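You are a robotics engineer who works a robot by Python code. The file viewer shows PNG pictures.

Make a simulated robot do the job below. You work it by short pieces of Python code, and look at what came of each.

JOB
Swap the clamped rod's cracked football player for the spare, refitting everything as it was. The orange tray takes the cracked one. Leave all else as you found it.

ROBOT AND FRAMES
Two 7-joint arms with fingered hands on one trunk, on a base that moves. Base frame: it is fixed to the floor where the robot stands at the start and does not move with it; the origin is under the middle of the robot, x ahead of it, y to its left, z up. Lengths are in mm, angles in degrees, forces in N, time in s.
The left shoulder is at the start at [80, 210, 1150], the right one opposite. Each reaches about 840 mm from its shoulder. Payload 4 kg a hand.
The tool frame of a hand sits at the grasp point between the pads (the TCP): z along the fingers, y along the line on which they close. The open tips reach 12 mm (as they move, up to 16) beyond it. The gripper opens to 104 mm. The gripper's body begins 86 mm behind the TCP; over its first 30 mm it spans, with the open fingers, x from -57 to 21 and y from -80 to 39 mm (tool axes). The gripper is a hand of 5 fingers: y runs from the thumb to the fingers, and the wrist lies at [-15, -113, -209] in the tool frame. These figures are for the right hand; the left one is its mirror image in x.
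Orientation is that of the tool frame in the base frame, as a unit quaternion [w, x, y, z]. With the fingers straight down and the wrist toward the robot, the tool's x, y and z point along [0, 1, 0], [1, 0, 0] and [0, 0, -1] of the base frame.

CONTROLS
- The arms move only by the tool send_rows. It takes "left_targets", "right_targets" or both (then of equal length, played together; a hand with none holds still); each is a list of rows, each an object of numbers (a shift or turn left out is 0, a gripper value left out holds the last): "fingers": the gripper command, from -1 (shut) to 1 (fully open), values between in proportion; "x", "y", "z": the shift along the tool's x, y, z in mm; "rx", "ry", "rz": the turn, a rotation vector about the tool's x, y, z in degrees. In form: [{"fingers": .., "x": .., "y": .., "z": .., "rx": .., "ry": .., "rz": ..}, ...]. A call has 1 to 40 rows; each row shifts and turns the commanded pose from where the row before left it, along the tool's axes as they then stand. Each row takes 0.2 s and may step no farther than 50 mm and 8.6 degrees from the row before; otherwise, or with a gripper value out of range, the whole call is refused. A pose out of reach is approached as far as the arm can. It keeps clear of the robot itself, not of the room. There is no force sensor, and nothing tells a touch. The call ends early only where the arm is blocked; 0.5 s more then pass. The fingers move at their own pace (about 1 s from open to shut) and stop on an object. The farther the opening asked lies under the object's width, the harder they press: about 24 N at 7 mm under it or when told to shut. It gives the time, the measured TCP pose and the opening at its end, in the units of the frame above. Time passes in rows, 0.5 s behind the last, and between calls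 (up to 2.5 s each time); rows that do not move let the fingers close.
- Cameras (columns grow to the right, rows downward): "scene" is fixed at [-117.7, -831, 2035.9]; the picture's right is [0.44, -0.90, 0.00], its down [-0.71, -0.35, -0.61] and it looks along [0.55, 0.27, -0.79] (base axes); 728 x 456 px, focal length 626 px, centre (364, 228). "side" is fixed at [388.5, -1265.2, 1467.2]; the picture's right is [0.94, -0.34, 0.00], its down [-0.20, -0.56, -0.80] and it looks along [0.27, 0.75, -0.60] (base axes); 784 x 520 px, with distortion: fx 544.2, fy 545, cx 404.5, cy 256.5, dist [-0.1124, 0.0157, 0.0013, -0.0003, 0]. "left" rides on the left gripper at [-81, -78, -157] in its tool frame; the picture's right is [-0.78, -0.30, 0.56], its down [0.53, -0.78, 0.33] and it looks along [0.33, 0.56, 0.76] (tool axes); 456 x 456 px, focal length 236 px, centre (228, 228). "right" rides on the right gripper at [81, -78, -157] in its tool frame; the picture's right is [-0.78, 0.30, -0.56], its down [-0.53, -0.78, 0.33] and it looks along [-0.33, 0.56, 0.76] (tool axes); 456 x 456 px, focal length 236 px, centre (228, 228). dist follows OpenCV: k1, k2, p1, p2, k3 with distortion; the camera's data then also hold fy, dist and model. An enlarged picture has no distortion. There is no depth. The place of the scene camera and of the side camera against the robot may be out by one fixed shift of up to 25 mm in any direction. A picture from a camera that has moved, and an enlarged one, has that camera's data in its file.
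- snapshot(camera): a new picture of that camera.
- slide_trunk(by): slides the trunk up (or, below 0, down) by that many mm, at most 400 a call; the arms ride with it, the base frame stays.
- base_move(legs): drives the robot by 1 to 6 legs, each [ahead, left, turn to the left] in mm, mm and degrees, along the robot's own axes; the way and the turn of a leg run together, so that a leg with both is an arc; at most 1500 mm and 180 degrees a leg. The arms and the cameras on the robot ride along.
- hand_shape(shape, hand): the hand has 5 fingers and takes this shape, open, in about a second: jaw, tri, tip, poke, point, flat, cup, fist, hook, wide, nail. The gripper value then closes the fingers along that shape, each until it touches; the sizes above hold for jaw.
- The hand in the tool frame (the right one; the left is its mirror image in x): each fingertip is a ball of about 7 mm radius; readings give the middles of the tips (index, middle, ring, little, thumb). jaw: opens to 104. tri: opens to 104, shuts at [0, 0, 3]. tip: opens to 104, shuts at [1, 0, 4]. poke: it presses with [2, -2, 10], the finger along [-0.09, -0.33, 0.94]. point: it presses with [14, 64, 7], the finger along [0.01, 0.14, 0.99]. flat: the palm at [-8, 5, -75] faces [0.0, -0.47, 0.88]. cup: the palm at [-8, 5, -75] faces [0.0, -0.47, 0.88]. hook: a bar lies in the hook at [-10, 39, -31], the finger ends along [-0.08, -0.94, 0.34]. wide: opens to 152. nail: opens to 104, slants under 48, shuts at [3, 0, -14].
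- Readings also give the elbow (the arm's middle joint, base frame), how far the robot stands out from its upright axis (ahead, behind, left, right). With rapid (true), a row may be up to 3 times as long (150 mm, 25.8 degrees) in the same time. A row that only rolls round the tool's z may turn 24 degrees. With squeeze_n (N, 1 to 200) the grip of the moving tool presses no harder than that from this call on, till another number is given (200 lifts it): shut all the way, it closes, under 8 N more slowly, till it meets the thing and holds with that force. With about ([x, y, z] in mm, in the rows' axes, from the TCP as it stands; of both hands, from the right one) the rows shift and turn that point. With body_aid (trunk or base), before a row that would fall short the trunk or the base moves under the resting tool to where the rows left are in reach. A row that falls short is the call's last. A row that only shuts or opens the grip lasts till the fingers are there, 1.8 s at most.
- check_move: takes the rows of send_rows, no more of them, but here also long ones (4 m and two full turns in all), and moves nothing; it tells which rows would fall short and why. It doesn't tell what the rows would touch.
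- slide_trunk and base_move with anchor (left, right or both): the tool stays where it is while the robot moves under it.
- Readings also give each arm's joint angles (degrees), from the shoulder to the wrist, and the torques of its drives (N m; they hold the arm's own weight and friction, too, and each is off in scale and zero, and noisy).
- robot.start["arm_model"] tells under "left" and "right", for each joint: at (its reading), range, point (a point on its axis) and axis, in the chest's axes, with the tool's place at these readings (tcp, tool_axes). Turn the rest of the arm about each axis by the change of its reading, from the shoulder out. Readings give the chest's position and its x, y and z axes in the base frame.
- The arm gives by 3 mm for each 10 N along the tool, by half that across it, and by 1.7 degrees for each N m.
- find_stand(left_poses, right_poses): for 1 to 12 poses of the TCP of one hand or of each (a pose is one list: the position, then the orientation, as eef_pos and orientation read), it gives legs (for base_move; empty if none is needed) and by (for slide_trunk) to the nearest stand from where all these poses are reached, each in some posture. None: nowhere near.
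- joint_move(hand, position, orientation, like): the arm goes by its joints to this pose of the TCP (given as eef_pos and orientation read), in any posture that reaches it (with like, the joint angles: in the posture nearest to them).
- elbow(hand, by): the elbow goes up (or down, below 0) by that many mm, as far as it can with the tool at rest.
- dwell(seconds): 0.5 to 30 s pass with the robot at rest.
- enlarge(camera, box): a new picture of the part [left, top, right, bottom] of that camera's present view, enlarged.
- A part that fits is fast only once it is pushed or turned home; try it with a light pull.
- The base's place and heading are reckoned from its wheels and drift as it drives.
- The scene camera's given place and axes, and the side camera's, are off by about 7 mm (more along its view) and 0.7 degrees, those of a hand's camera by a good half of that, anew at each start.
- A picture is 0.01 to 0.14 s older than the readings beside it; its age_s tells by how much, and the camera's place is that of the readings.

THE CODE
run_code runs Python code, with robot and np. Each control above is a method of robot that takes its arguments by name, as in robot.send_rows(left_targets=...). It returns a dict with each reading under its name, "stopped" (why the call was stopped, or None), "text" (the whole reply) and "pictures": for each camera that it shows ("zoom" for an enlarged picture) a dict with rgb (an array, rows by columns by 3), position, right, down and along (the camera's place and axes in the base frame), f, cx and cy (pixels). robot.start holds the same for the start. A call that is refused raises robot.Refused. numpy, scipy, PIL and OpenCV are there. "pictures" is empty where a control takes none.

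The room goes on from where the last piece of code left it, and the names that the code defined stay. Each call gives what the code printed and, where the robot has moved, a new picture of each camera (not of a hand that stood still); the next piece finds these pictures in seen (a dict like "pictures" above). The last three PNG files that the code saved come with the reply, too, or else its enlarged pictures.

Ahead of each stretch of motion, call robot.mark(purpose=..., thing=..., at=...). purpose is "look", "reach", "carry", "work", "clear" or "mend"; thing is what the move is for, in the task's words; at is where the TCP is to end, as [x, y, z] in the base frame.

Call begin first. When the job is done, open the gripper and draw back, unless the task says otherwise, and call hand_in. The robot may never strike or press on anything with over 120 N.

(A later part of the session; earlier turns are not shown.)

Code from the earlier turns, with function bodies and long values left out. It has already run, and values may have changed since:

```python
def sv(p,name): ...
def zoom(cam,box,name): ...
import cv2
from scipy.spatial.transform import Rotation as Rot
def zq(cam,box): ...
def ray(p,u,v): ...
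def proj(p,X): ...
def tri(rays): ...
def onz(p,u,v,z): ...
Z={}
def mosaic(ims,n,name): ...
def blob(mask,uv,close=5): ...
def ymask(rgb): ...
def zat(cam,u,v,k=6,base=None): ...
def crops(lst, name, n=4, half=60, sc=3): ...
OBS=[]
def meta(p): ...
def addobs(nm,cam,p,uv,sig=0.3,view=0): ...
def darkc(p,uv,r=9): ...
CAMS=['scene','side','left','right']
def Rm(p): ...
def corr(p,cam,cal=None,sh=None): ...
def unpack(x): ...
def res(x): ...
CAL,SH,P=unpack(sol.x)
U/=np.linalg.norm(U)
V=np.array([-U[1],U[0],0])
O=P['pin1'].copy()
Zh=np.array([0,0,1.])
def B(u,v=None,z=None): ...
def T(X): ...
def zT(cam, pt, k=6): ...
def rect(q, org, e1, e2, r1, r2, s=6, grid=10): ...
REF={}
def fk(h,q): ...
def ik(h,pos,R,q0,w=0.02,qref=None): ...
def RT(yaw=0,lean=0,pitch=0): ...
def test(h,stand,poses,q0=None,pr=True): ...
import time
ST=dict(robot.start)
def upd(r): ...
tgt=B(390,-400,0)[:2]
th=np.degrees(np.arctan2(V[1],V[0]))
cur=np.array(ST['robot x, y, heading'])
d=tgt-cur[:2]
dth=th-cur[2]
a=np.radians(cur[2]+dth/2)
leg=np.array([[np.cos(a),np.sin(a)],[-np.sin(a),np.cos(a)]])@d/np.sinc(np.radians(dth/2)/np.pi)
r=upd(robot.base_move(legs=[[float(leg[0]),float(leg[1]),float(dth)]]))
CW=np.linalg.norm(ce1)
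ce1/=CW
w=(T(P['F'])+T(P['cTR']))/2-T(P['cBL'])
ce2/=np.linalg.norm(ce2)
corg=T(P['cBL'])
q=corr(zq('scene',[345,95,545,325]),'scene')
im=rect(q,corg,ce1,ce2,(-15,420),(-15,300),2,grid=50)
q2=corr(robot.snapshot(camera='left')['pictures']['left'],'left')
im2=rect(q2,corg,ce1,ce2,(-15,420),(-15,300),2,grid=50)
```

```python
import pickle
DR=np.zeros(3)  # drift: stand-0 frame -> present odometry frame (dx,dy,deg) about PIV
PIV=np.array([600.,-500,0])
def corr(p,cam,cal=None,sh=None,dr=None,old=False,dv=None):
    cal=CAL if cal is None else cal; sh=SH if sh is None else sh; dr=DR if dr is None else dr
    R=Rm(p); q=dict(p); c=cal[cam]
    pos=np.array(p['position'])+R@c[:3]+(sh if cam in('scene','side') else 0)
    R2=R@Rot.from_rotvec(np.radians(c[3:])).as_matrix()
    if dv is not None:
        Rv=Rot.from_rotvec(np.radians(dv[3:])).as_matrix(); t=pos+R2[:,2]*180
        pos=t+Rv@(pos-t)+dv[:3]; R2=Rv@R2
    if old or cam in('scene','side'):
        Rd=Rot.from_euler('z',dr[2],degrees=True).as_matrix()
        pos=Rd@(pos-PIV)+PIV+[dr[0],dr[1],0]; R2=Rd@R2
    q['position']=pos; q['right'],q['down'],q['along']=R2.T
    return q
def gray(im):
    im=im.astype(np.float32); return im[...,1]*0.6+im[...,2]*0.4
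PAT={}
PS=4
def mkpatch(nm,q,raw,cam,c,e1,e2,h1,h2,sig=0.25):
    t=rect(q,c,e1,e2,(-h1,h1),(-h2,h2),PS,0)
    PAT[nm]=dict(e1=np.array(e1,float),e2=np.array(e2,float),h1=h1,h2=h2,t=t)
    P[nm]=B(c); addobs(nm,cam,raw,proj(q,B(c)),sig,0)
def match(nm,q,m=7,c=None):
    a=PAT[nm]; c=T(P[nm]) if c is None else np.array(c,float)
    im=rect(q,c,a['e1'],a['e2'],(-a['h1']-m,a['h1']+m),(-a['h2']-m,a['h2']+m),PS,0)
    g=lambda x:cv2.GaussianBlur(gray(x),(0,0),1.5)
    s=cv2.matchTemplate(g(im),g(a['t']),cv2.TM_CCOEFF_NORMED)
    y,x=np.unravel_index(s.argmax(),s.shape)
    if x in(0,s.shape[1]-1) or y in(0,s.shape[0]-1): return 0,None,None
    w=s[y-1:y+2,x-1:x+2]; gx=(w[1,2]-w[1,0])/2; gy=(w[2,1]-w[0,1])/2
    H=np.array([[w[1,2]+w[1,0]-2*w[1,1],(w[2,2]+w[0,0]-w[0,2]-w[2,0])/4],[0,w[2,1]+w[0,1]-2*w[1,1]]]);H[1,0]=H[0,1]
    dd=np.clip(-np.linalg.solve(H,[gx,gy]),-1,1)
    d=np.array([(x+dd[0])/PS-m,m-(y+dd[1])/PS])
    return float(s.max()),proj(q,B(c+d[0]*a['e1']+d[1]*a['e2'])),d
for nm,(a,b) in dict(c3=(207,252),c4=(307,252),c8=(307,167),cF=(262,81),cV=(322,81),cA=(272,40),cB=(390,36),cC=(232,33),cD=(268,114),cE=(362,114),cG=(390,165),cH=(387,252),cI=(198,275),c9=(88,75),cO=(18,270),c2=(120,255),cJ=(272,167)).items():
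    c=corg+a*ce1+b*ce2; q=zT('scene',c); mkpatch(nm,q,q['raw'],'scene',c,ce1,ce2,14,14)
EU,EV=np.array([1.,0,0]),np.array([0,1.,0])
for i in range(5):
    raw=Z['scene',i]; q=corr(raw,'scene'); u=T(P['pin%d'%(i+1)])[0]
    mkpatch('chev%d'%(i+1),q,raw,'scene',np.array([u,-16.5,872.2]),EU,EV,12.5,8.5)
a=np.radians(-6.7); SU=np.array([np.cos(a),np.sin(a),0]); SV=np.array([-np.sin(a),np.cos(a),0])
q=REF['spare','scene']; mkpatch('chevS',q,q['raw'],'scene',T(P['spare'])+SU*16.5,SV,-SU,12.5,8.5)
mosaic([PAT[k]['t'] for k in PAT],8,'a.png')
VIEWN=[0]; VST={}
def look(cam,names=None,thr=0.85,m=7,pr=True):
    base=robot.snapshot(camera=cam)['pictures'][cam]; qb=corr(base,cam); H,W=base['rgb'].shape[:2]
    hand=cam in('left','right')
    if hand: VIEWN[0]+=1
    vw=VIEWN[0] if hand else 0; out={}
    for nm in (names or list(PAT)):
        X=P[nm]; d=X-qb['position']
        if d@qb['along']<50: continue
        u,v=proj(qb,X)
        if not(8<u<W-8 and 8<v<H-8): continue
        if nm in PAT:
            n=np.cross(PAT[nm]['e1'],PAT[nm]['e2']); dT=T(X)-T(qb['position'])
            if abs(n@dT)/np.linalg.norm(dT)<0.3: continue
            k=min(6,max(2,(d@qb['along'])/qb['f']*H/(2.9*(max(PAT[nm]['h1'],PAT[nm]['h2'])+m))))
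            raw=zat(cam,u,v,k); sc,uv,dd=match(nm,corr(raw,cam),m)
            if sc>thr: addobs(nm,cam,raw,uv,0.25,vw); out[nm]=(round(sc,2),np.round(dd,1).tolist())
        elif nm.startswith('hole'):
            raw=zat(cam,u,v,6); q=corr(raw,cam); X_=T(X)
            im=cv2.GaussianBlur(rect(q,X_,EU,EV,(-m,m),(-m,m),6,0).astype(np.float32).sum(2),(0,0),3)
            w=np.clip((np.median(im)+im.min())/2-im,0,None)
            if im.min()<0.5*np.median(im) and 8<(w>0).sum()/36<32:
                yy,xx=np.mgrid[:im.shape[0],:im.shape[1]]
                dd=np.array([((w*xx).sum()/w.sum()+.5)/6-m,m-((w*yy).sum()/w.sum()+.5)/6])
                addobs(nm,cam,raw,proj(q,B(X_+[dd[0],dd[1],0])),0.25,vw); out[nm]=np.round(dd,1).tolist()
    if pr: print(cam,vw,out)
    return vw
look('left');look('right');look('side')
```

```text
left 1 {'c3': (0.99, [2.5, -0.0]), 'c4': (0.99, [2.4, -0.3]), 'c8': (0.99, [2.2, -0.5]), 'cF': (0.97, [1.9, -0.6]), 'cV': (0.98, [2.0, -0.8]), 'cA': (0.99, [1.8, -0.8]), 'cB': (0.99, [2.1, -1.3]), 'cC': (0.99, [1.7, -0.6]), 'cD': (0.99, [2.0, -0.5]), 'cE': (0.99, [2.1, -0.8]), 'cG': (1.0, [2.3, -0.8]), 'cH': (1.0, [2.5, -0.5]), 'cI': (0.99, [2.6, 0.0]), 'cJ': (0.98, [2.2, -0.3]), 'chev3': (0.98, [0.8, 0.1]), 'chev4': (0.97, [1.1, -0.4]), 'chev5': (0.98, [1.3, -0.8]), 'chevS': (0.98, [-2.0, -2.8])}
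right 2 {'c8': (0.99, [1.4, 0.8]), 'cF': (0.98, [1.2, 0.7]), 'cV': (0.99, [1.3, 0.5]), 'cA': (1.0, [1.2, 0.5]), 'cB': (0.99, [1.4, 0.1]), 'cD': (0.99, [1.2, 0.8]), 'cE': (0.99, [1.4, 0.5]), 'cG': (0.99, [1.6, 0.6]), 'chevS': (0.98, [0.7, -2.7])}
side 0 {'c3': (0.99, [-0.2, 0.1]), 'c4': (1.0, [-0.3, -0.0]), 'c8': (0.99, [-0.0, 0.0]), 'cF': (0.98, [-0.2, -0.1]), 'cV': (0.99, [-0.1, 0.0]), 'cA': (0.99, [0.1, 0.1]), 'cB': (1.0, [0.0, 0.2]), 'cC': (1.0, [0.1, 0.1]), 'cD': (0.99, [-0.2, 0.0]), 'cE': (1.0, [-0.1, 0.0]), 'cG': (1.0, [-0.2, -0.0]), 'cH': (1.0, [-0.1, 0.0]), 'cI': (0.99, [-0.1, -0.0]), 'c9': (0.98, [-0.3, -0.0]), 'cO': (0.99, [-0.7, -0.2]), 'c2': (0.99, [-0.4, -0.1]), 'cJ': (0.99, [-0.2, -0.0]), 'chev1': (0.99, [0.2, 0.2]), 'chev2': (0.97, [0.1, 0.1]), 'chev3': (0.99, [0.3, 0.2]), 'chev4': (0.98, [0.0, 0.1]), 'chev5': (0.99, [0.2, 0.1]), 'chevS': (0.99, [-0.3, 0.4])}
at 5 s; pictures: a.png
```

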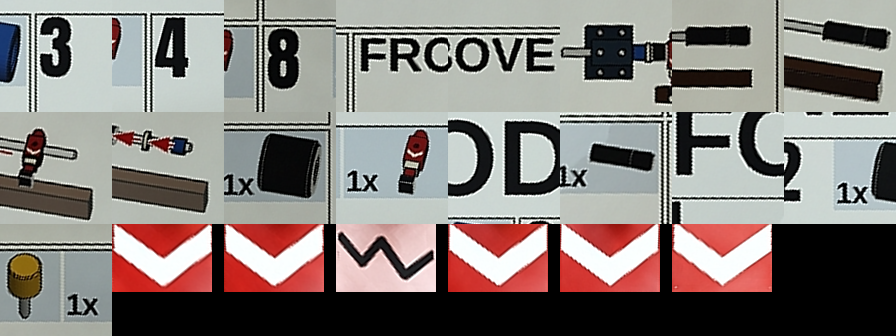

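```python
from scipy.sparse import lil_matrix
DV={}
def BA(pr=True,svp=0.35,svr=0.1):
    global CAL,SH,DR,O,U,V,DV
    names=sorted({o[0] for o in OBS}); ni={n:i for i,n in enumerate(names)}
    groups=sorted({(o[1],o[2]) for o in OBS}); hv=[g for g in groups if g[0] in('left','right')]
    G={}
    for g in groups:
        ob=[o for o in OBS if (o[1],o[2])==g]
        G[g]=(ob[0][3],np.array([ni[o[0]] for o in ob]),np.array([[(o[4][0]-o[3]['cx'])/o[3]['f'],(o[4][1]-o[3]['cy'])/o[3]['f']] for o in ob]),np.array([o[5] for o in ob]))
    n0=30+6*len(hv)
    def unp(x): return {c:x[6*i:6*i+6] for i,c in enumerate(CAMS)},x[24:27],x[27:30],{g:x[30+6*i:36+6*i] for i,g in enumerate(hv)},x[n0:].reshape(-1,3)
    def res(x):
        cal,sh,dr,dv,X=unp(x); r=[]
        for g,(p,idx,xy,s) in G.items():
            q=corr(p,g[0],cal,sh,dr,old=(g[1]==0),dv=dv.get(g))
            d=(X[idx]-q['position'])@np.array([q['right'],q['down'],q['along']]).T
            r.append(((d[:,:2]-xy*d[:,2:])/s[:,None]).ravel())
        for c in CAMS:
            k=1 if c in('scene','side') else 0.55
            r+=[cal[c][:3]/(np.array([4,4,7])*k),cal[c][3:]/(0.4*k)]
        r+=[sh/12,dr/[8,8,0.7]]+[dv[g]/([svp]*3+[svr]*3) for g in hv]
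        z=lambda n:X[ni[n],2]
        e=[]
        for i in range(2,6): e+=[(z('pin%d'%i)-z('pin1'))/0.15,(z('hole%d'%i)-z('hole1'))/0.15,(z('chev%d'%i)-z('chev1'))/0.15]
        for n in('tFR','tFL','tNL'): e.append((z(n)-z('railE'))/1.0)
        e+=[(z('cBL')-z('cBR'))/0.2,(z('c3')-z('c4'))/0.3]
        return np.concatenate(r+[e])
    x0=np.concatenate([CAL[c] for c in CAMS]+[SH,DR]+[DV.get(g,np.zeros(6)) for g in hv]+[P[n] for n in names])
    x=x0.copy()
    for it in range(5):
        r=res(x); J=np.zeros((len(r),len(x)))
        for j in range(len(x)):
            xx=x.copy(); xx[j]+=1e-4; J[:,j]=(res(xx)-r)/1e-4
        w=1/np.sqrt(1+(r/2.5)**2) if it else np.ones(len(r))
        Jw=J*w[:,None]; Hh=Jw.T@Jw+1e-8*np.eye(len(x)); dx=-np.linalg.solve(Hh,Jw.T@(r*w)); x+=dx
        if it and np.abs(dx).max()<0.02: break
    r=res(x); CAL,SH,DR,DV,X=unp(x); sd=np.sqrt(np.diag(np.linalg.inv(Hh)))
    for n in names: P[n]=X[ni[n]].copy()
    pins=np.array([P['pin%d'%i] for i in range(1,6)])
    U=np.polyfit(np.arange(5),pins,1)[0]; U[2]=0; sp=np.linalg.norm(U); U=U/sp; V=np.array([-U[1],U[0],0])
    O=pins.mean(0)-U*240; O[2]=pins[:,2].mean()-879.2
    if pr:
        print('chi2 %.1f dof %d max %.1f'%(r@r,len(r)-len(x),np.abs(r).max()),'spacing %.2f'%sp,'O',O,'ang %.2f'%np.degrees(np.arctan2(V[1],V[0])),'DR',DR,'sd pin5',sd[n0+3*ni['pin5']:][:3])
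        for c in('left','right'): print(' ',c,CAL[c],sd[6*CAMS.index(c):][:6])
        print('  last views',{g:DV[g] for g in sorted(hv,key=lambda g:g[1])[-2:]})
t0=time.time();BA();print(time.time()-t0)
for n in ['pin1','pin3','pin4','pin5','chev4','chev5','hole1','hole2','hole3','spare','chevS','railE']: print(n,T(P[n]))
```

```text
chi2 18.6 dof 140 max 1.6 spacing 120.16 O [ 687.5  -103.83    0.52] ang -13.01 DR [-0.65 -1.15 -0.19] sd pin5 [2.28 2.04 3.24]
  left [ 0.46  0.32 -4.38  0.32  0.08  0.02] [1.81 1.69 2.7  0.12 0.11 0.12]
  right [-0.92 -0.76  2.71 -0.14 -0.02 -0.07] [1.75 1.75 2.52 0.13 0.1  0.13]
  last views {('left', 1): array([-0.01,  0.01,  0.1 , -0.05, -0.04, -0.  ]), ('right', 2): array([ 0.01, -0.01, -0.15, -0.  ,  0.07,  0.  ])}
1.1924326419830322
pin1 [ -0.4    0.08 879.2 ]
pin3 [240.11  -0.11 879.2 ]
pin4 [360.05   0.04 879.21]
pin5 [480.34   0.04 879.18]
chev4 [360.07 -16.44 872.1 ]
chev5 [480.35 -16.46 872.1 ]
hole1 [-133.39  113.25  821.43]
hole2 [-128.16  152.96  821.42]
hole3 [-122.91  192.71  821.41]
spare [749.68 281.1  825.18]
chevS [766.19 278.47 826.04]
railE [740.51 -84.55 799.83]
at 5 s; pictures: none, as the robot has not moved
```

```python
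from scipy.spatial.transform import Slerp
def q2R(q): return Rot.from_quat([q[1],q[2],q[3],q[0]]).as_matrix()
def MT(): return np.array([U,V,Zh]).T
def meas(h): return np.array(ST[h+'_eef_pos'],float),q2R(ST[h+'_orientation'])
CMD={h:list(meas(h)) for h in('left','right')}
GR={'left':1.0,'right':1.0}
def wid(w): return float(np.clip(w/52-1,-1,1))
def ang(RTm):
    R0=np.array([[-1,0,0],[0,1,0],[0,0,-1.]]).T
    return (Rot.from_matrix(RTm@R0.T).as_euler('ZYX',degrees=True))*[1,1,-1]
def plan(h,wps,start=None):
    # wps: dicts p (table frame), R (table frame), w (opening mm), v (mm a row), n (rows), ease
    p,R=start or CMD[h]; g=GR[h]; seq=[]
    for k,w in enumerate(wps):
        p1=B(w['p']) if 'p' in w else p+MT()@np.array(w.get('d',[0,0,0]),float)
        R1=MT()@w['R'] if 'R' in w else R
        g1=wid(w['w']) if 'w' in w else g
        rv=Rot.from_matrix(R.T@R1).as_rotvec(); dist=np.linalg.norm(p1-p); an=np.degrees(np.linalg.norm(rv))
        e=w.get('e','')  # 'i' ease in, 'o' ease out
        n=w.get('n') or max(1,int(np.ceil(max(dist/w.get('v',40),an/8.0)+0.5*len(e)*(dist>w.get('v',40)))))
        wt=np.ones(n)
        if n>2 and 'i' in e: wt[0]=0.5
        if n>2 and 'o' in e: wt[-1]=0.5
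        s=np.cumsum(wt)/wt.sum()
        for t in s: seq.append((p+(p1-p)*t,R@Rot.from_rotvec(rv*t).as_matrix(),g1 if w.get('now') else g+(g1-g)*t))
        p,R,g=p1,R1,g1
    return seq
def rows(h,seq,start=None):
    p,R=start or CMD[h]; out=[]
    for p1,R1,g in seq:
        d=R.T@(p1-p); rv=np.degrees(Rot.from_matrix(R.T@R1).as_rotvec())
        out.append(dict(x=float(d[0]),y=float(d[1]),z=float(d[2]),rx=float(rv[0]),ry=float(rv[1]),rz=float(rv[2]),fingers=float(g))); p,R=p1,R1
    return out
def status(h):
    p,R=meas(h)
    print(h,'T',T(p),'ang',ang(MT().T@R),'| meas-cmd',MT().T@(p-CMD[h][0]),np.degrees(MT().T@Rot.from_matrix(R@CMD[h][1].T).as_rotvec()),'w',ST[h+'_gripper_width'],'t',ST['t'])
    print('   q',ST[h+'_joint angles'],'tau',ST[h+'_joint torques'],'elbow',np.round(T(ST[h+'_elbow'])))
def tips(h):
    p,R=meas(h); t=np.array(ST[h+'_fingertips']); return T(p+t@R.T)
def go(left=None,right=None,check=False,pr=True,**kw):
    sq={h:plan(h,w) for h,w in(('left',left),('right',right)) if w}
    n=max(len(s) for s in sq.values())
    for h in sq: sq[h]+= [sq[h][-1]]*(n-len(sq[h]))
    if check:
        print(n,'rows',robot.check_move(**{h+'_targets':rows(h,sq[h])[:40] for h in sq})['text']); return
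    for a in range(0,n,40):
        r=upd(robot.send_rows(**{h+'_targets':rows(h,sq[h][a:a+40]) for h in sq},**kw))
        for h in sq:
            e=sq[h][a:a+40][-1]; CMD[h]=[e[0],e[1]]; GR[h]=e[2]
        if r.get('stopped'): print(r['text']); break
    if pr:
        for h in sq: status(h)
    return r
def mark(purpose,thing,pt): robot.mark(purpose=purpose,thing=thing,at=[round(float(x),1) for x in B(pt)])
mark('reach','rod handle',(685,0,863))
upd(robot.hand_shape(shape='tri',hand='right')); print(ST['right_fingertips'])
W=[dict(p=(685,0,915),R=RT(),w=66,e='io')]
go(right=W,check=True)
go(right=W); print(ST['right_fingertips'])
```

```text
[[8.3, 58.0, 2.5], [-8.9, 58.4, 4.7], [-24.2, -8.3, -49.5], [-36.4, -9.4, -56.1], [0.5, -59.4, 2.5]]
8 rows every row is in reach
right fingertips at the last pose, as now bent (base frame): [[591.0, -775.0, 913.0], [588.0, -793.0, 912.0], [519.0, -793.0, 966.0], [515.0, -805.0, 972.0], [475.0, -758.0, 914.0]]
right T [686.29   0.39 914.68] ang [-0.23  0.07  0.09] | meas-cmd [ 1.29  0.39 -0.32] [-0.09  0.07 -0.23] w 63.9 t 7.5
   q [86.9, 22.8, -70.4, 125.1, 27.8, -92.5, 0.8] tau [-0.02, 2.73, 1.38, 7.0, -0.08, 0.69, -0.27] elbow [ 710. -333.  923.]
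[[8.8, 40.3, 4.2], [-7.9, 39.5, 3.7], [-25.2, -7.2, -56.3], [-35.7, -8.0, -62.0], [-0.3, -39.6, 2.5]]
at 8 s; pictures: scene, right, side
```

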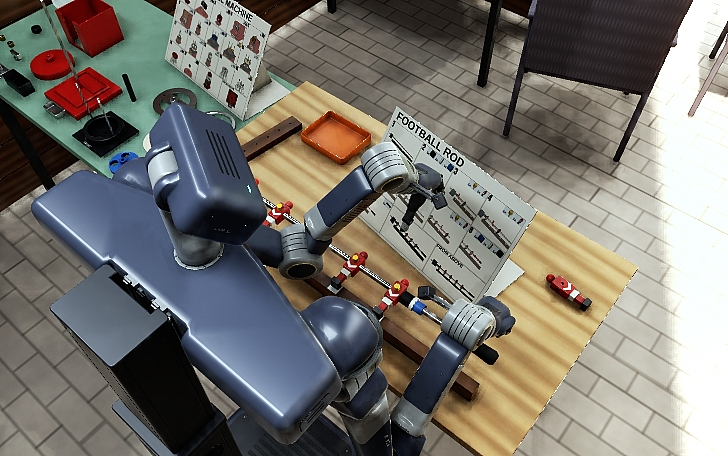

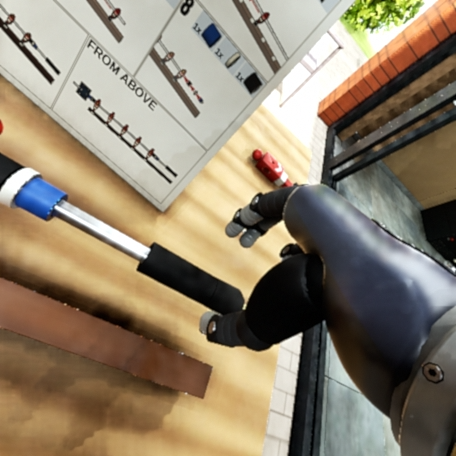

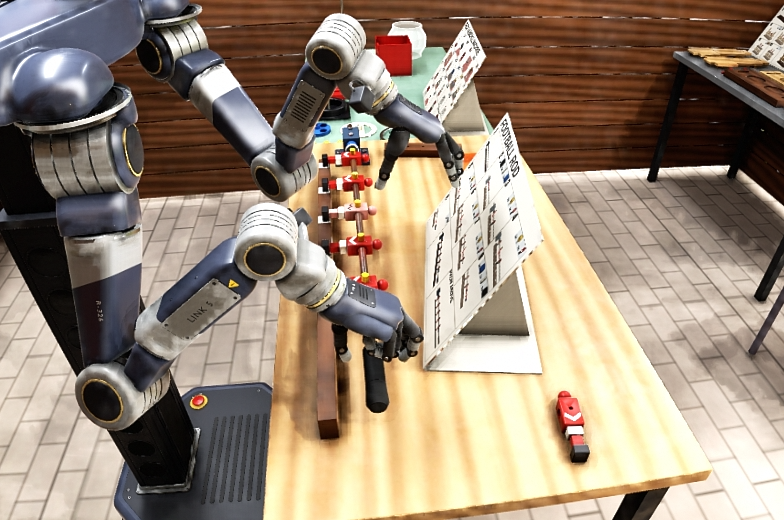

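```python
look('right',pr=False);BA()
def circ(im,q,c,n,r,col=(0,255,0),sc=1):
    n=np.array(n,float);n/=np.linalg.norm(n); a=np.cross(n,[0,0,1.] if abs(n[2])<0.9 else [1.,0,0]);a/=np.linalg.norm(a);b=np.cross(n,a)
    t=np.linspace(0,2*np.pi,60)[:,None]; uv=proj(q,B(np.array(c,float)+r*(np.cos(t)*a+np.sin(t)*b)))
    cv2.polylines(im,[np.round((uv*sc-0.5)*16).astype(np.int32)],False,col,1,cv2.LINE_AA,4)
def ball(im,q,c,r,col=(0,255,0),sc=1): circ(im,q,c,np.array(c)-T(q['position']),r,col,sc)
def line(im,q,a,b,col=(0,255,0),sc=1):
    uv=proj(q,B(np.array([a,b],float))); cv2.polylines(im,[np.round((uv*sc-0.5)*16).astype(np.int32)],False,col,1,cv2.LINE_AA,4)
def bright(im,g=0.65): return (255*(im/255.)**g).astype(np.uint8)
tp=tips('right'); ims=[]
for c,pt,k in[('right',tp[0],6),('right',tp[4],6),('side',(685,0,912),6)]:
    q=zT(c,pt,k); im=bright(q['rgb'])
    for t in tp: ball(im,q,t,7)
    ims.append(im)
mosaic(ims,2,'a.png')
```

```text
chi2 19.9 dof 158 max 1.7 spacing 119.73 O [ 686.51 -105.29    1.81] ang -13.01 DR [-0.35 -2.71 -0.22] sd pin5 [2.06 1.75 2.46]
  left [ 0.88  0.48 -5.06  0.32  0.09  0.01] [1.73 1.65 2.52 0.11 0.11 0.11]
  right [-0.88 -1.19  2.42 -0.16 -0.02 -0.1 ] [1.73 1.68 2.49 0.11 0.08 0.11]
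  last views {('right', 2): array([-0.05, -0.04, -0.16, -0.01,  0.09, -0.01]), ('right', 3): array([ 0.08,  0.04,  0.03, -0.  ,  0.  ,  0.03])}
at 8 s; pictures: a.png
```

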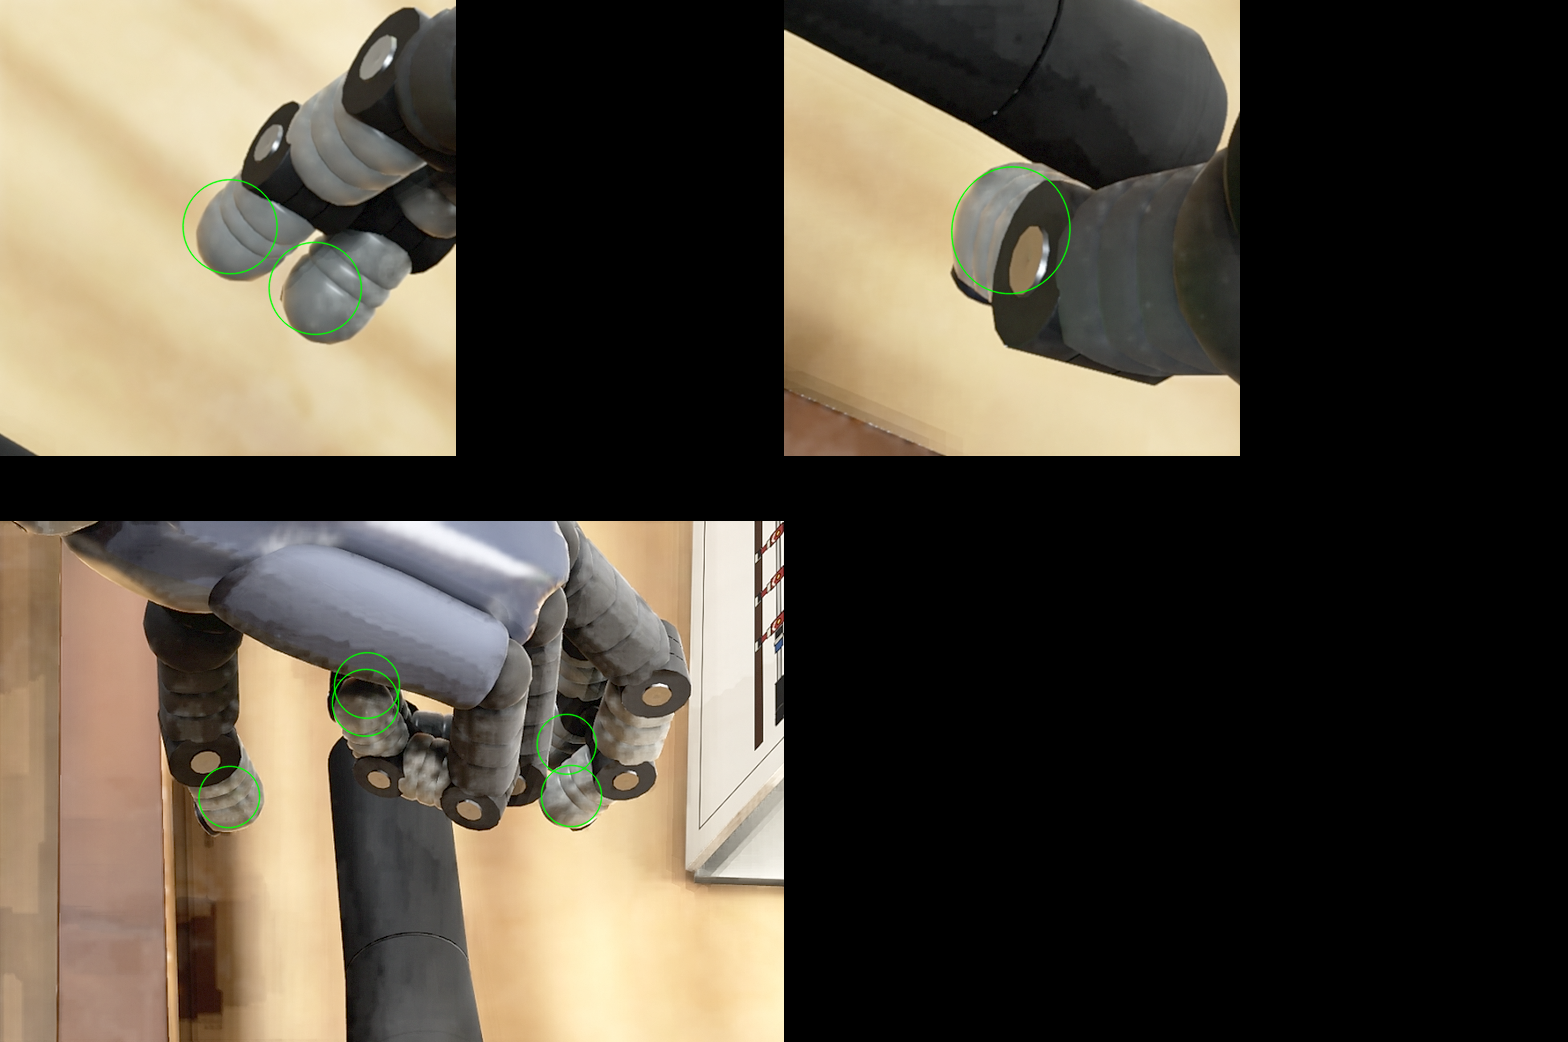

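```python
import inspect
PRI={}
def BA(pr=True,svp=0.35,svr=0.1):
    global CAL,SH,DR,O,U,V,DV
    names=sorted({o[0] for o in OBS}); ni={n:i for i,n in enumerate(names)}
    groups=sorted({(o[1],o[2]) for o in OBS}); hv=[g for g in groups if g[0] in('left','right')]
    G={}
    for g in groups:
        ob=[o for o in OBS if (o[1],o[2])==g]
        G[g]=(ob[0][3],np.array([ni[o[0]] for o in ob]),np.array([[(o[4][0]-o[3]['cx'])/o[3]['f'],(o[4][1]-o[3]['cy'])/o[3]['f']] for o in ob]),np.array([o[5] for o in ob]))
    n0=30+6*len(hv)
    def unp(x): return {c:x[6*i:6*i+6] for i,c in enumerate(CAMS)},x[24:27],x[27:30],{g:x[30+6*i:36+6*i] for i,g in enumerate(hv)},x[n0:].reshape(-1,3)
    cache={}
    def res(x):
        cal,sh,dr,dv,X=unp(x); r=[]
        for g,(p,idx,xy,s) in G.items():
            key=(g,cal[g[0]].tobytes(),sh.tobytes(),dr.tobytes(),dv[g].tobytes() if g in dv else 0)
            if key not in cache:
                q=corr(p,g[0],cal,sh,dr,old=(g[1]==0),dv=dv.get(g)); cache[key]=(q['position'],np.array([q['right'],q['down'],q['along']]).T)
            pos,Rc=cache[key]; d=(X[idx]-pos)@Rc
            r.append(((d[:,:2]-xy*d[:,2:])/s[:,None]).ravel())
        for c in CAMS:
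            k=1 if c in('scene','side') else 0.55
            r+=[cal[c][:3]/(np.array([4,4,7])*k),cal[c][3:]/(0.4*k)]
        r+=[sh/12,dr/[8,8,0.7]]+[dv[g]/([svp]*3+[svr]*3) for g in hv]
        r+=[(X[ni[n]]-v[0])/v[1] for n,v in PRI.items() if n in ni]
        z=lambda n:X[ni[n],2]
        e=[(np.linalg.norm(X[ni['pin5']]-X[ni['pin1']])-480)/0.4]
        for i in range(2,6): e+=[(z('pin%d'%i)-z('pin1'))/0.15,(z('hole%d'%i)-z('hole1'))/0.15,(z('chev%d'%i)-z('chev1'))/0.15]
        for n in('tFR','tFL','tNL'): e.append((z(n)-z('railE'))/1.0)
        e+=[(z('cBL')-z('cBR'))/0.2,(z('c3')-z('c4'))/0.3]
        return np.concatenate(r+[e])
    x=np.concatenate([CAL[c] for c in CAMS]+[SH,DR]+[DV.get(g,np.zeros(6)) for g in hv]+[P[n] for n in names])
    for it in range(5):
        r=res(x); J=np.zeros((len(r),len(x)))
        for j in range(len(x)):
            xx=x.copy(); xx[j]+=1e-4; J[:,j]=(res(xx)-r)/1e-4
        w=1/np.sqrt(1+(r/2.5)**2) if it else np.ones(len(r))
        Jw=J*w[:,None]; Hh=Jw.T@Jw+1e-8*np.eye(len(x)); dx=-np.linalg.solve(Hh,Jw.T@(r*w)); x=x+dx
        if it and np.abs(dx).max()<0.02: break
    r=res(x); CAL,SH,DR,DV,X=unp(x); sd=np.sqrt(np.diag(np.linalg.inv(Hh)))
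    for n in names: P[n]=X[ni[n]].copy()
    pins=np.array([P['pin%d'%i] for i in range(1,6)])
    U=np.polyfit(np.arange(5),pins,1)[0]; U[2]=0; sp=np.linalg.norm(U); U=U/sp; V=np.array([-U[1],U[0],0])
    O=pins.mean(0)-U*240; O[2]=pins[:,2].mean()-879.2
    if pr:
        print('chi2 %.1f dof %d max %.1f'%(r@r,len(r)-len(x),np.abs(r).max()),'spacing %.2f'%sp,'O',O,'ang %.2f'%np.degrees(np.arctan2(V[1],V[0])),'DR',DR,'sd pin5',sd[n0+3*ni['pin5']:][:3])
        for c in('left','right'): print(' ',c,CAL[c],sd[6*CAMS.index(c):][:6])
        print('  last views',{g:DV[g] for g in sorted(hv,key=lambda g:g[1])[-2:]})
tb=B(tp)
for nm,i in(('tipA0',0),('tipA1',1),('tipA4',4)): PRI[nm]=(tb[i].copy(),0.6); P[nm]=tb[i].copy()
qa=zT('right',tp[0]);qb=zT('right',tp[4]);qc=zT('side',(685,0,912))
addobs('tipA0','right',qa['raw'],(241,236),0.7,3);addobs('tipA1','right',qa['raw'],(326,298),0.7,3);addobs('tipA4','right',qb['raw'],(228,226),0.7,3)
addobs('tipA4','side',qc['raw'],(230,277),0.6,0);addobs('tipA1','side',qc['raw'],(572,276),0.6,0)
BA()
# reference measurements of the rod's parts in the table frame
def recor(q,cam):
    q2=corr(q['raw'],cam); q2['rgb']=q['rgb']; q2['raw']=q['raw']; return q2
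q=zT('right',(640,0,859),3.5); im=bright(q['rgb'])
ZR=859.4
for u in(629.5,699): circ(im,q,(u,0.2,ZR),(1,0,0),15)
circ(im,q,(600,0.2,ZR),(1,0,0),7)
q2=zT('right',(528,0,859),5); im2=bright(q2['rgb'])
for u,r in((495,14.5),(522.5,16),(531,16),(557,13)): circ(im2,q2,(u,0.2,ZR),(1,0,0),r)
mosaic([cv2.resize(i,None,fx=1.6,fy=1.6) for i in(im,im2)],2,'a.png')
```

```text
chi2 25.4 dof 169 max 1.6 spacing 119.95 O [ 686.81 -103.43    1.14] ang -12.99 DR [-0.59 -2.08 -0.21] sd pin5 [0.75 0.69 0.75]
  left [-0.05  1.08 -4.45  0.3   0.07 -0.  ] [0.77 0.77 0.82 0.11 0.1  0.11]
  right [-1.78 -1.72  2.25 -0.15 -0.04 -0.12] [0.66 0.7  0.78 0.11 0.08 0.11]
  last views {('right', 2): array([-0.07, -0.09, -0.13, -0.01,  0.08, -0.02]), ('right', 3): array([ 0.13,  0.14, -0.03,  0.  ,  0.02,  0.04])}
at 8 s; pictures: a.png
```

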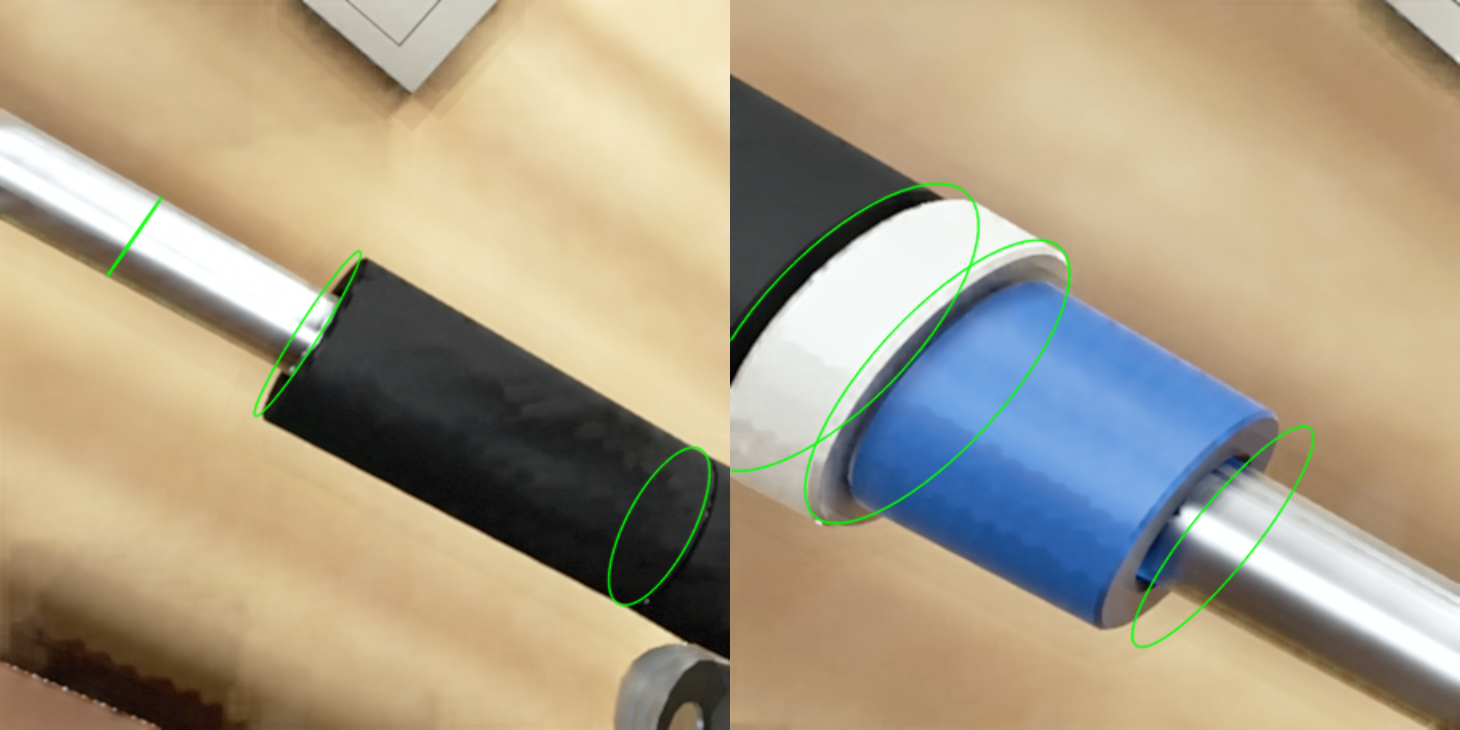

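```python
def sync(h):
    CMD[h]=list(meas(h))
go(right=[dict(p=(684,0,863.3),R=RT(),w=50,v=20,e='o')])
print(tips('right')[[0,1,4]])
go(right=[dict(w=0,n=1)])
print(tips('right')[[0,1,4]])
q=zT('right',(670,0,859),3); q2=zT('side',(690,0,859),5)
mosaic([bright(q['rgb']),bright(q2['rgb'])],2,'a.png')
```

```text
right T [683.82   0.17 863.56] ang [-0.25  0.07  0.09] | meas-cmd [-0.18  0.17  0.26] [-0.09  0.07 -0.25] w 48.9 t 9.0
   q [96.5, 2.8, -72.9, 121.1, 16.3, -87.0, -18.5] tau [-0.36, 0.33, 0.34, 9.07, 0.32, 0.62, -0.26] elbow [ 606. -344.  898.]
[[674.55  31.3  859.82]
 [692.85  32.02 859.9 ]
 [682.77 -32.63 860.51]]
right T [684.94   0.63 863.06] ang [-0.25  0.07  0.09] | meas-cmd [ 0.94  0.63 -0.24] [-0.09  0.07 -0.25] w 21.6 t 11.1
   q [96.7, 2.2, -72.9, 121.0, 15.9, -86.9, -19.0] tau [0.43, 0.16, 0.65, 9.14, 0.26, 0.36, -0.28] elbow [ 603. -340.  901.]
[[674.62  18.67 859.64]
 [693.22  19.09 860.12]
 [685.66 -18.18 859.69]]
at 11 s; pictures: scene, right, side, a.png
```

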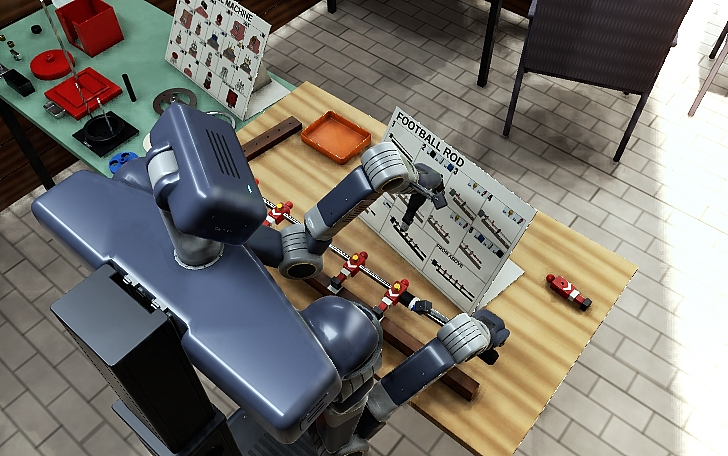

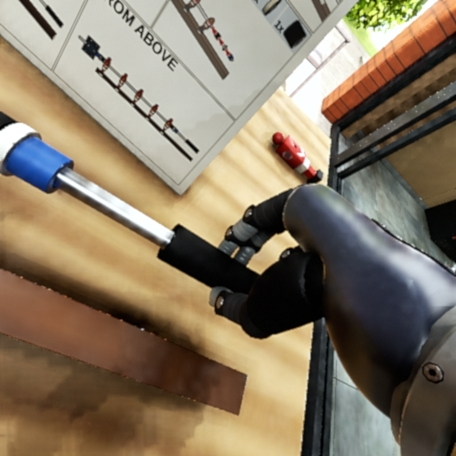

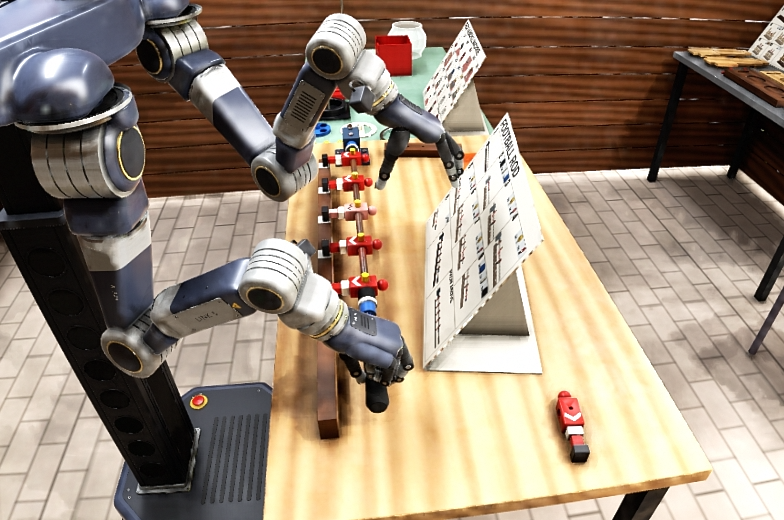

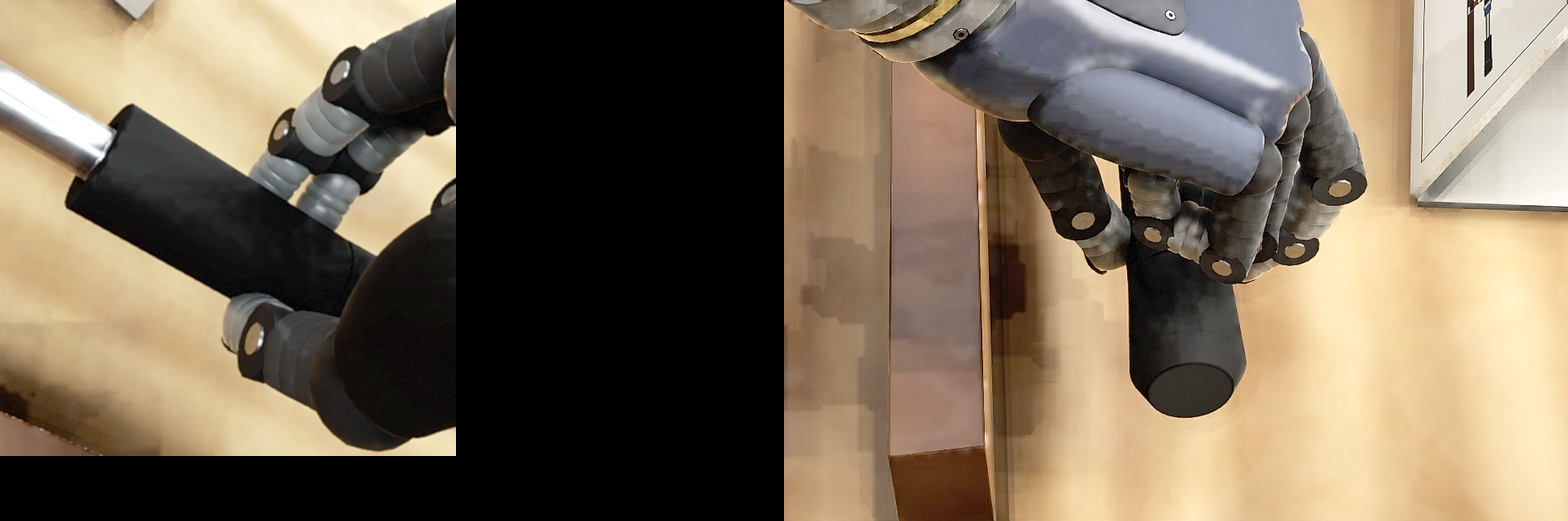

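```python
look('right',pr=False)
CMD['right'][1]=meas('right')[1]; CMD['right'][0]=CMD['right'][0]+MT()@np.array([0.6,0.4,0])
mark('work','rod handle',(770,0,863))
go(right=[dict(d=(20,0,0),v=3)])
print(tips('right')[[0,1,4]])
q=zT('right',(680,0,859),3); im=bright(q['rgb'])
for u in(630,650): circ(im,q,(u,0.2,ZR),(1,0,0),15)
mosaic([cv2.resize(im,None,fx=1.6,fy=1.6)],1,'a.png')
```

```text
right T [706.11   0.07 862.96] ang [ 0.07  0.09 -0.07] | meas-cmd [ 1.51 -0.33 -0.34] [0.16 0.02 0.32] w 20.8 t 13.1
   q [90.0, 5.2, -62.7, 119.3, 20.1, -87.1, -20.9] tau [0.79, 1.11, 1.0, 8.96, 0.12, 0.48, -0.31] elbow [ 617. -339.  900.]
[[695.68  18.06 859.6 ]
 [714.78  17.99 859.37]
 [705.43 -19.33 860.24]]
at 13 s; pictures: scene, right, side, a.png
```

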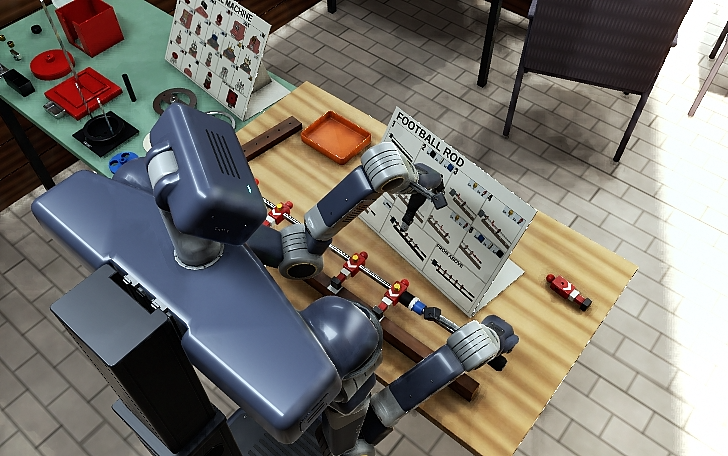

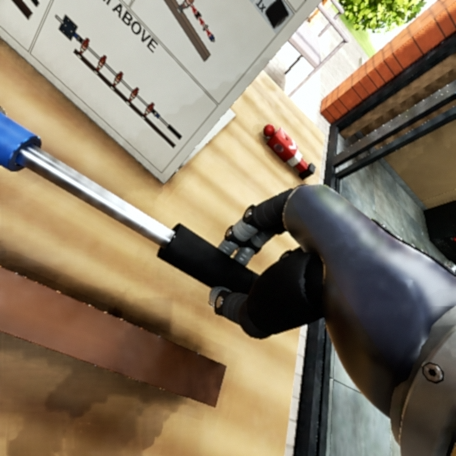

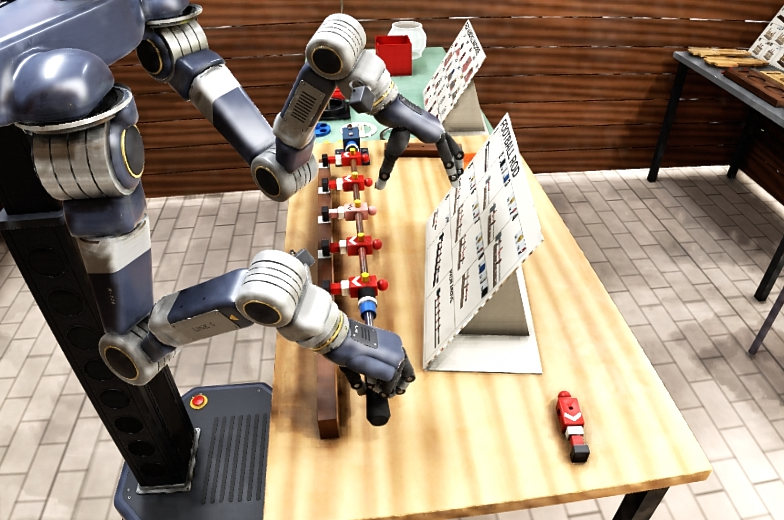

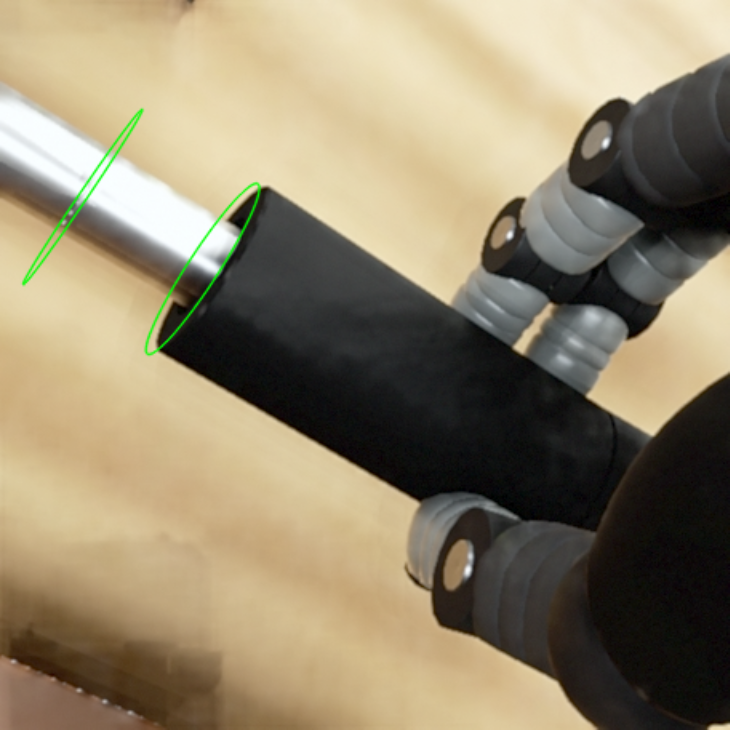

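```python
go(right=[dict(d=(66,0,0),v=12,e='io')])
look('right',pr=False);BA()
q=zT('right',(710,0,859),4); im=bright(q['rgb'])
circ(im,q,(717,0.2,ZR),(1,0,0),15);circ(im,q,(700,0.2,ZR),(1,0,0),7)
q2=zT('side',(720,0,859),6)
mosaic([cv2.resize(im,None,fx=1.6,fy=1.6),bright(q2['rgb'])],2,'a.png')
```

```text
right T [769.93  -1.22 863.36] ang [ 0.07  0.09 -0.07] | meas-cmd [-0.67 -1.62  0.06] [0.16 0.02 0.32] w 20.8 t 15.6
   q [90.9, 15.3, -56.1, 112.2, 31.5, -86.5, -24.4] tau [0.65, 3.45, 1.15, 9.21, 0.33, 0.63, -0.3] elbow [ 669. -340.  905.]
chi2 34.0 dof 185 max 1.7 spacing 119.95 O [ 686.64 -103.35    1.05] ang -12.97 DR [-0.75 -2.19 -0.23] sd pin5 [0.73 0.68 0.74]
  left [-0.2   1.12 -4.38  0.28  0.09 -0.01] [0.76 0.76 0.8  0.1  0.1  0.11]
  right [-1.96 -2.09  1.86 -0.17 -0.02 -0.17] [0.62 0.63 0.72 0.1  0.08 0.1 ]
  last views {('right', 4): array([ 0.39,  0.3 ,  0.42,  0.03, -0.05,  0.01]), ('right', 5): array([-0.22,  0.17, -0.12, -0.04,  0.01,  0.07])}
at 16 s; pictures: scene, right, side, a.png
```

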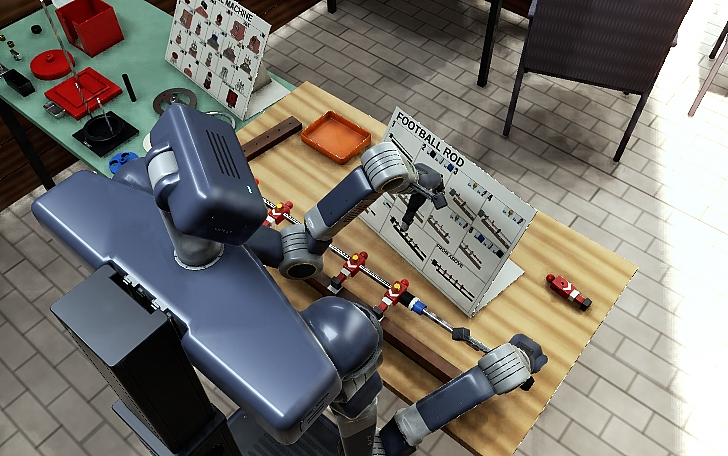

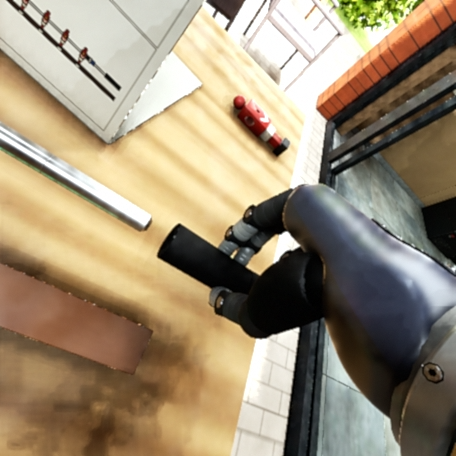

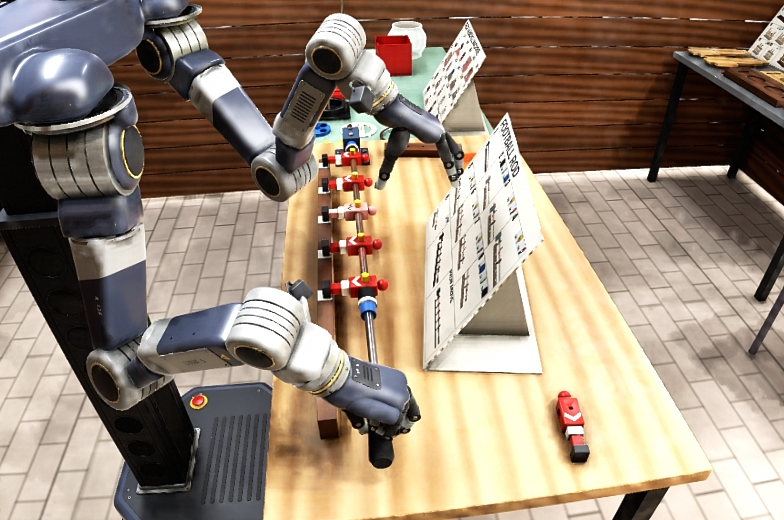

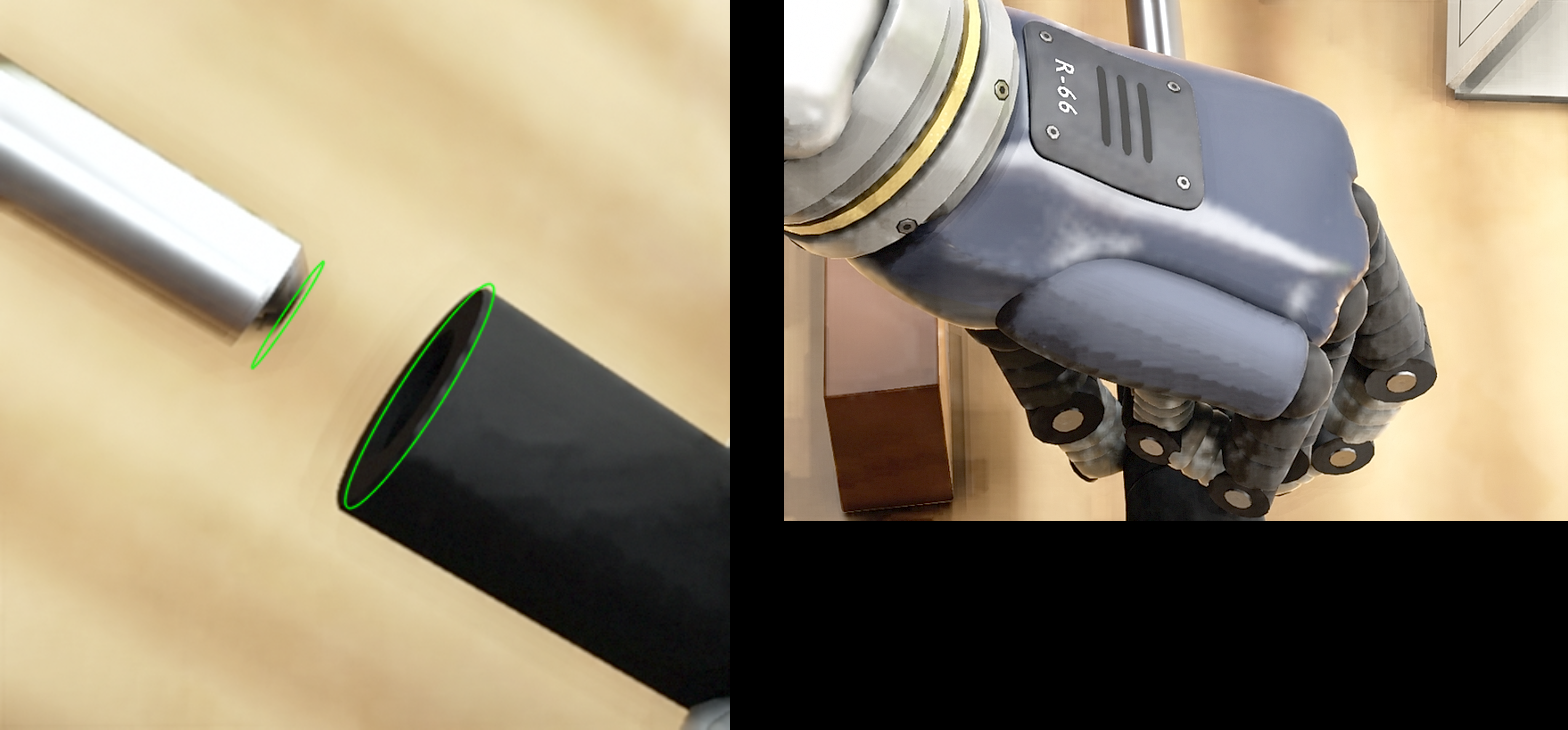

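```python
REF['handle_inhand']=q; REF['handle_inhand_pose']=meas('right')
mark('carry','rod handle',(775,188,820))
go(right=[dict(p=(775,40,872),R=RT(),v=30,e='i'),dict(p=(775,150,868),v=40),dict(p=(775,188,845),v=30),dict(p=(775,188,826),v=12),dict(p=(775,188,820),v=3)])
q=zT('right',(750,188,816),3); im=bright(q['rgb'])
circ(im,q,(721,188,816),(1,0,0),15)
q2=zT('side',(790,188,816),6);im2=bright(q2['rgb']);circ(im2,q2,(829,188,816.3),(1,0,0),12);circ(im2,q2,(821,188,816.3),(1,0,0),16.5)
mosaic([cv2.resize(im,None,fx=1.6,fy=1.6),im2],2,'a.png')
```

```text
right T [773.98 186.79 820.55] ang [ 0.06  0.   -0.  ] | meas-cmd [-1.02 -1.21  0.55] [0.   0.   0.06] w 20.8 t 18.1
   q [54.7, 42.4, -52.1, 71.1, 36.6, -61.7, -6.6] tau [0.88, 10.87, 2.51, 9.45, 0.05, 0.75, -0.29] elbow [ 766. -221.  971.]
at 18 s; pictures: scene, right, side, a.png
```

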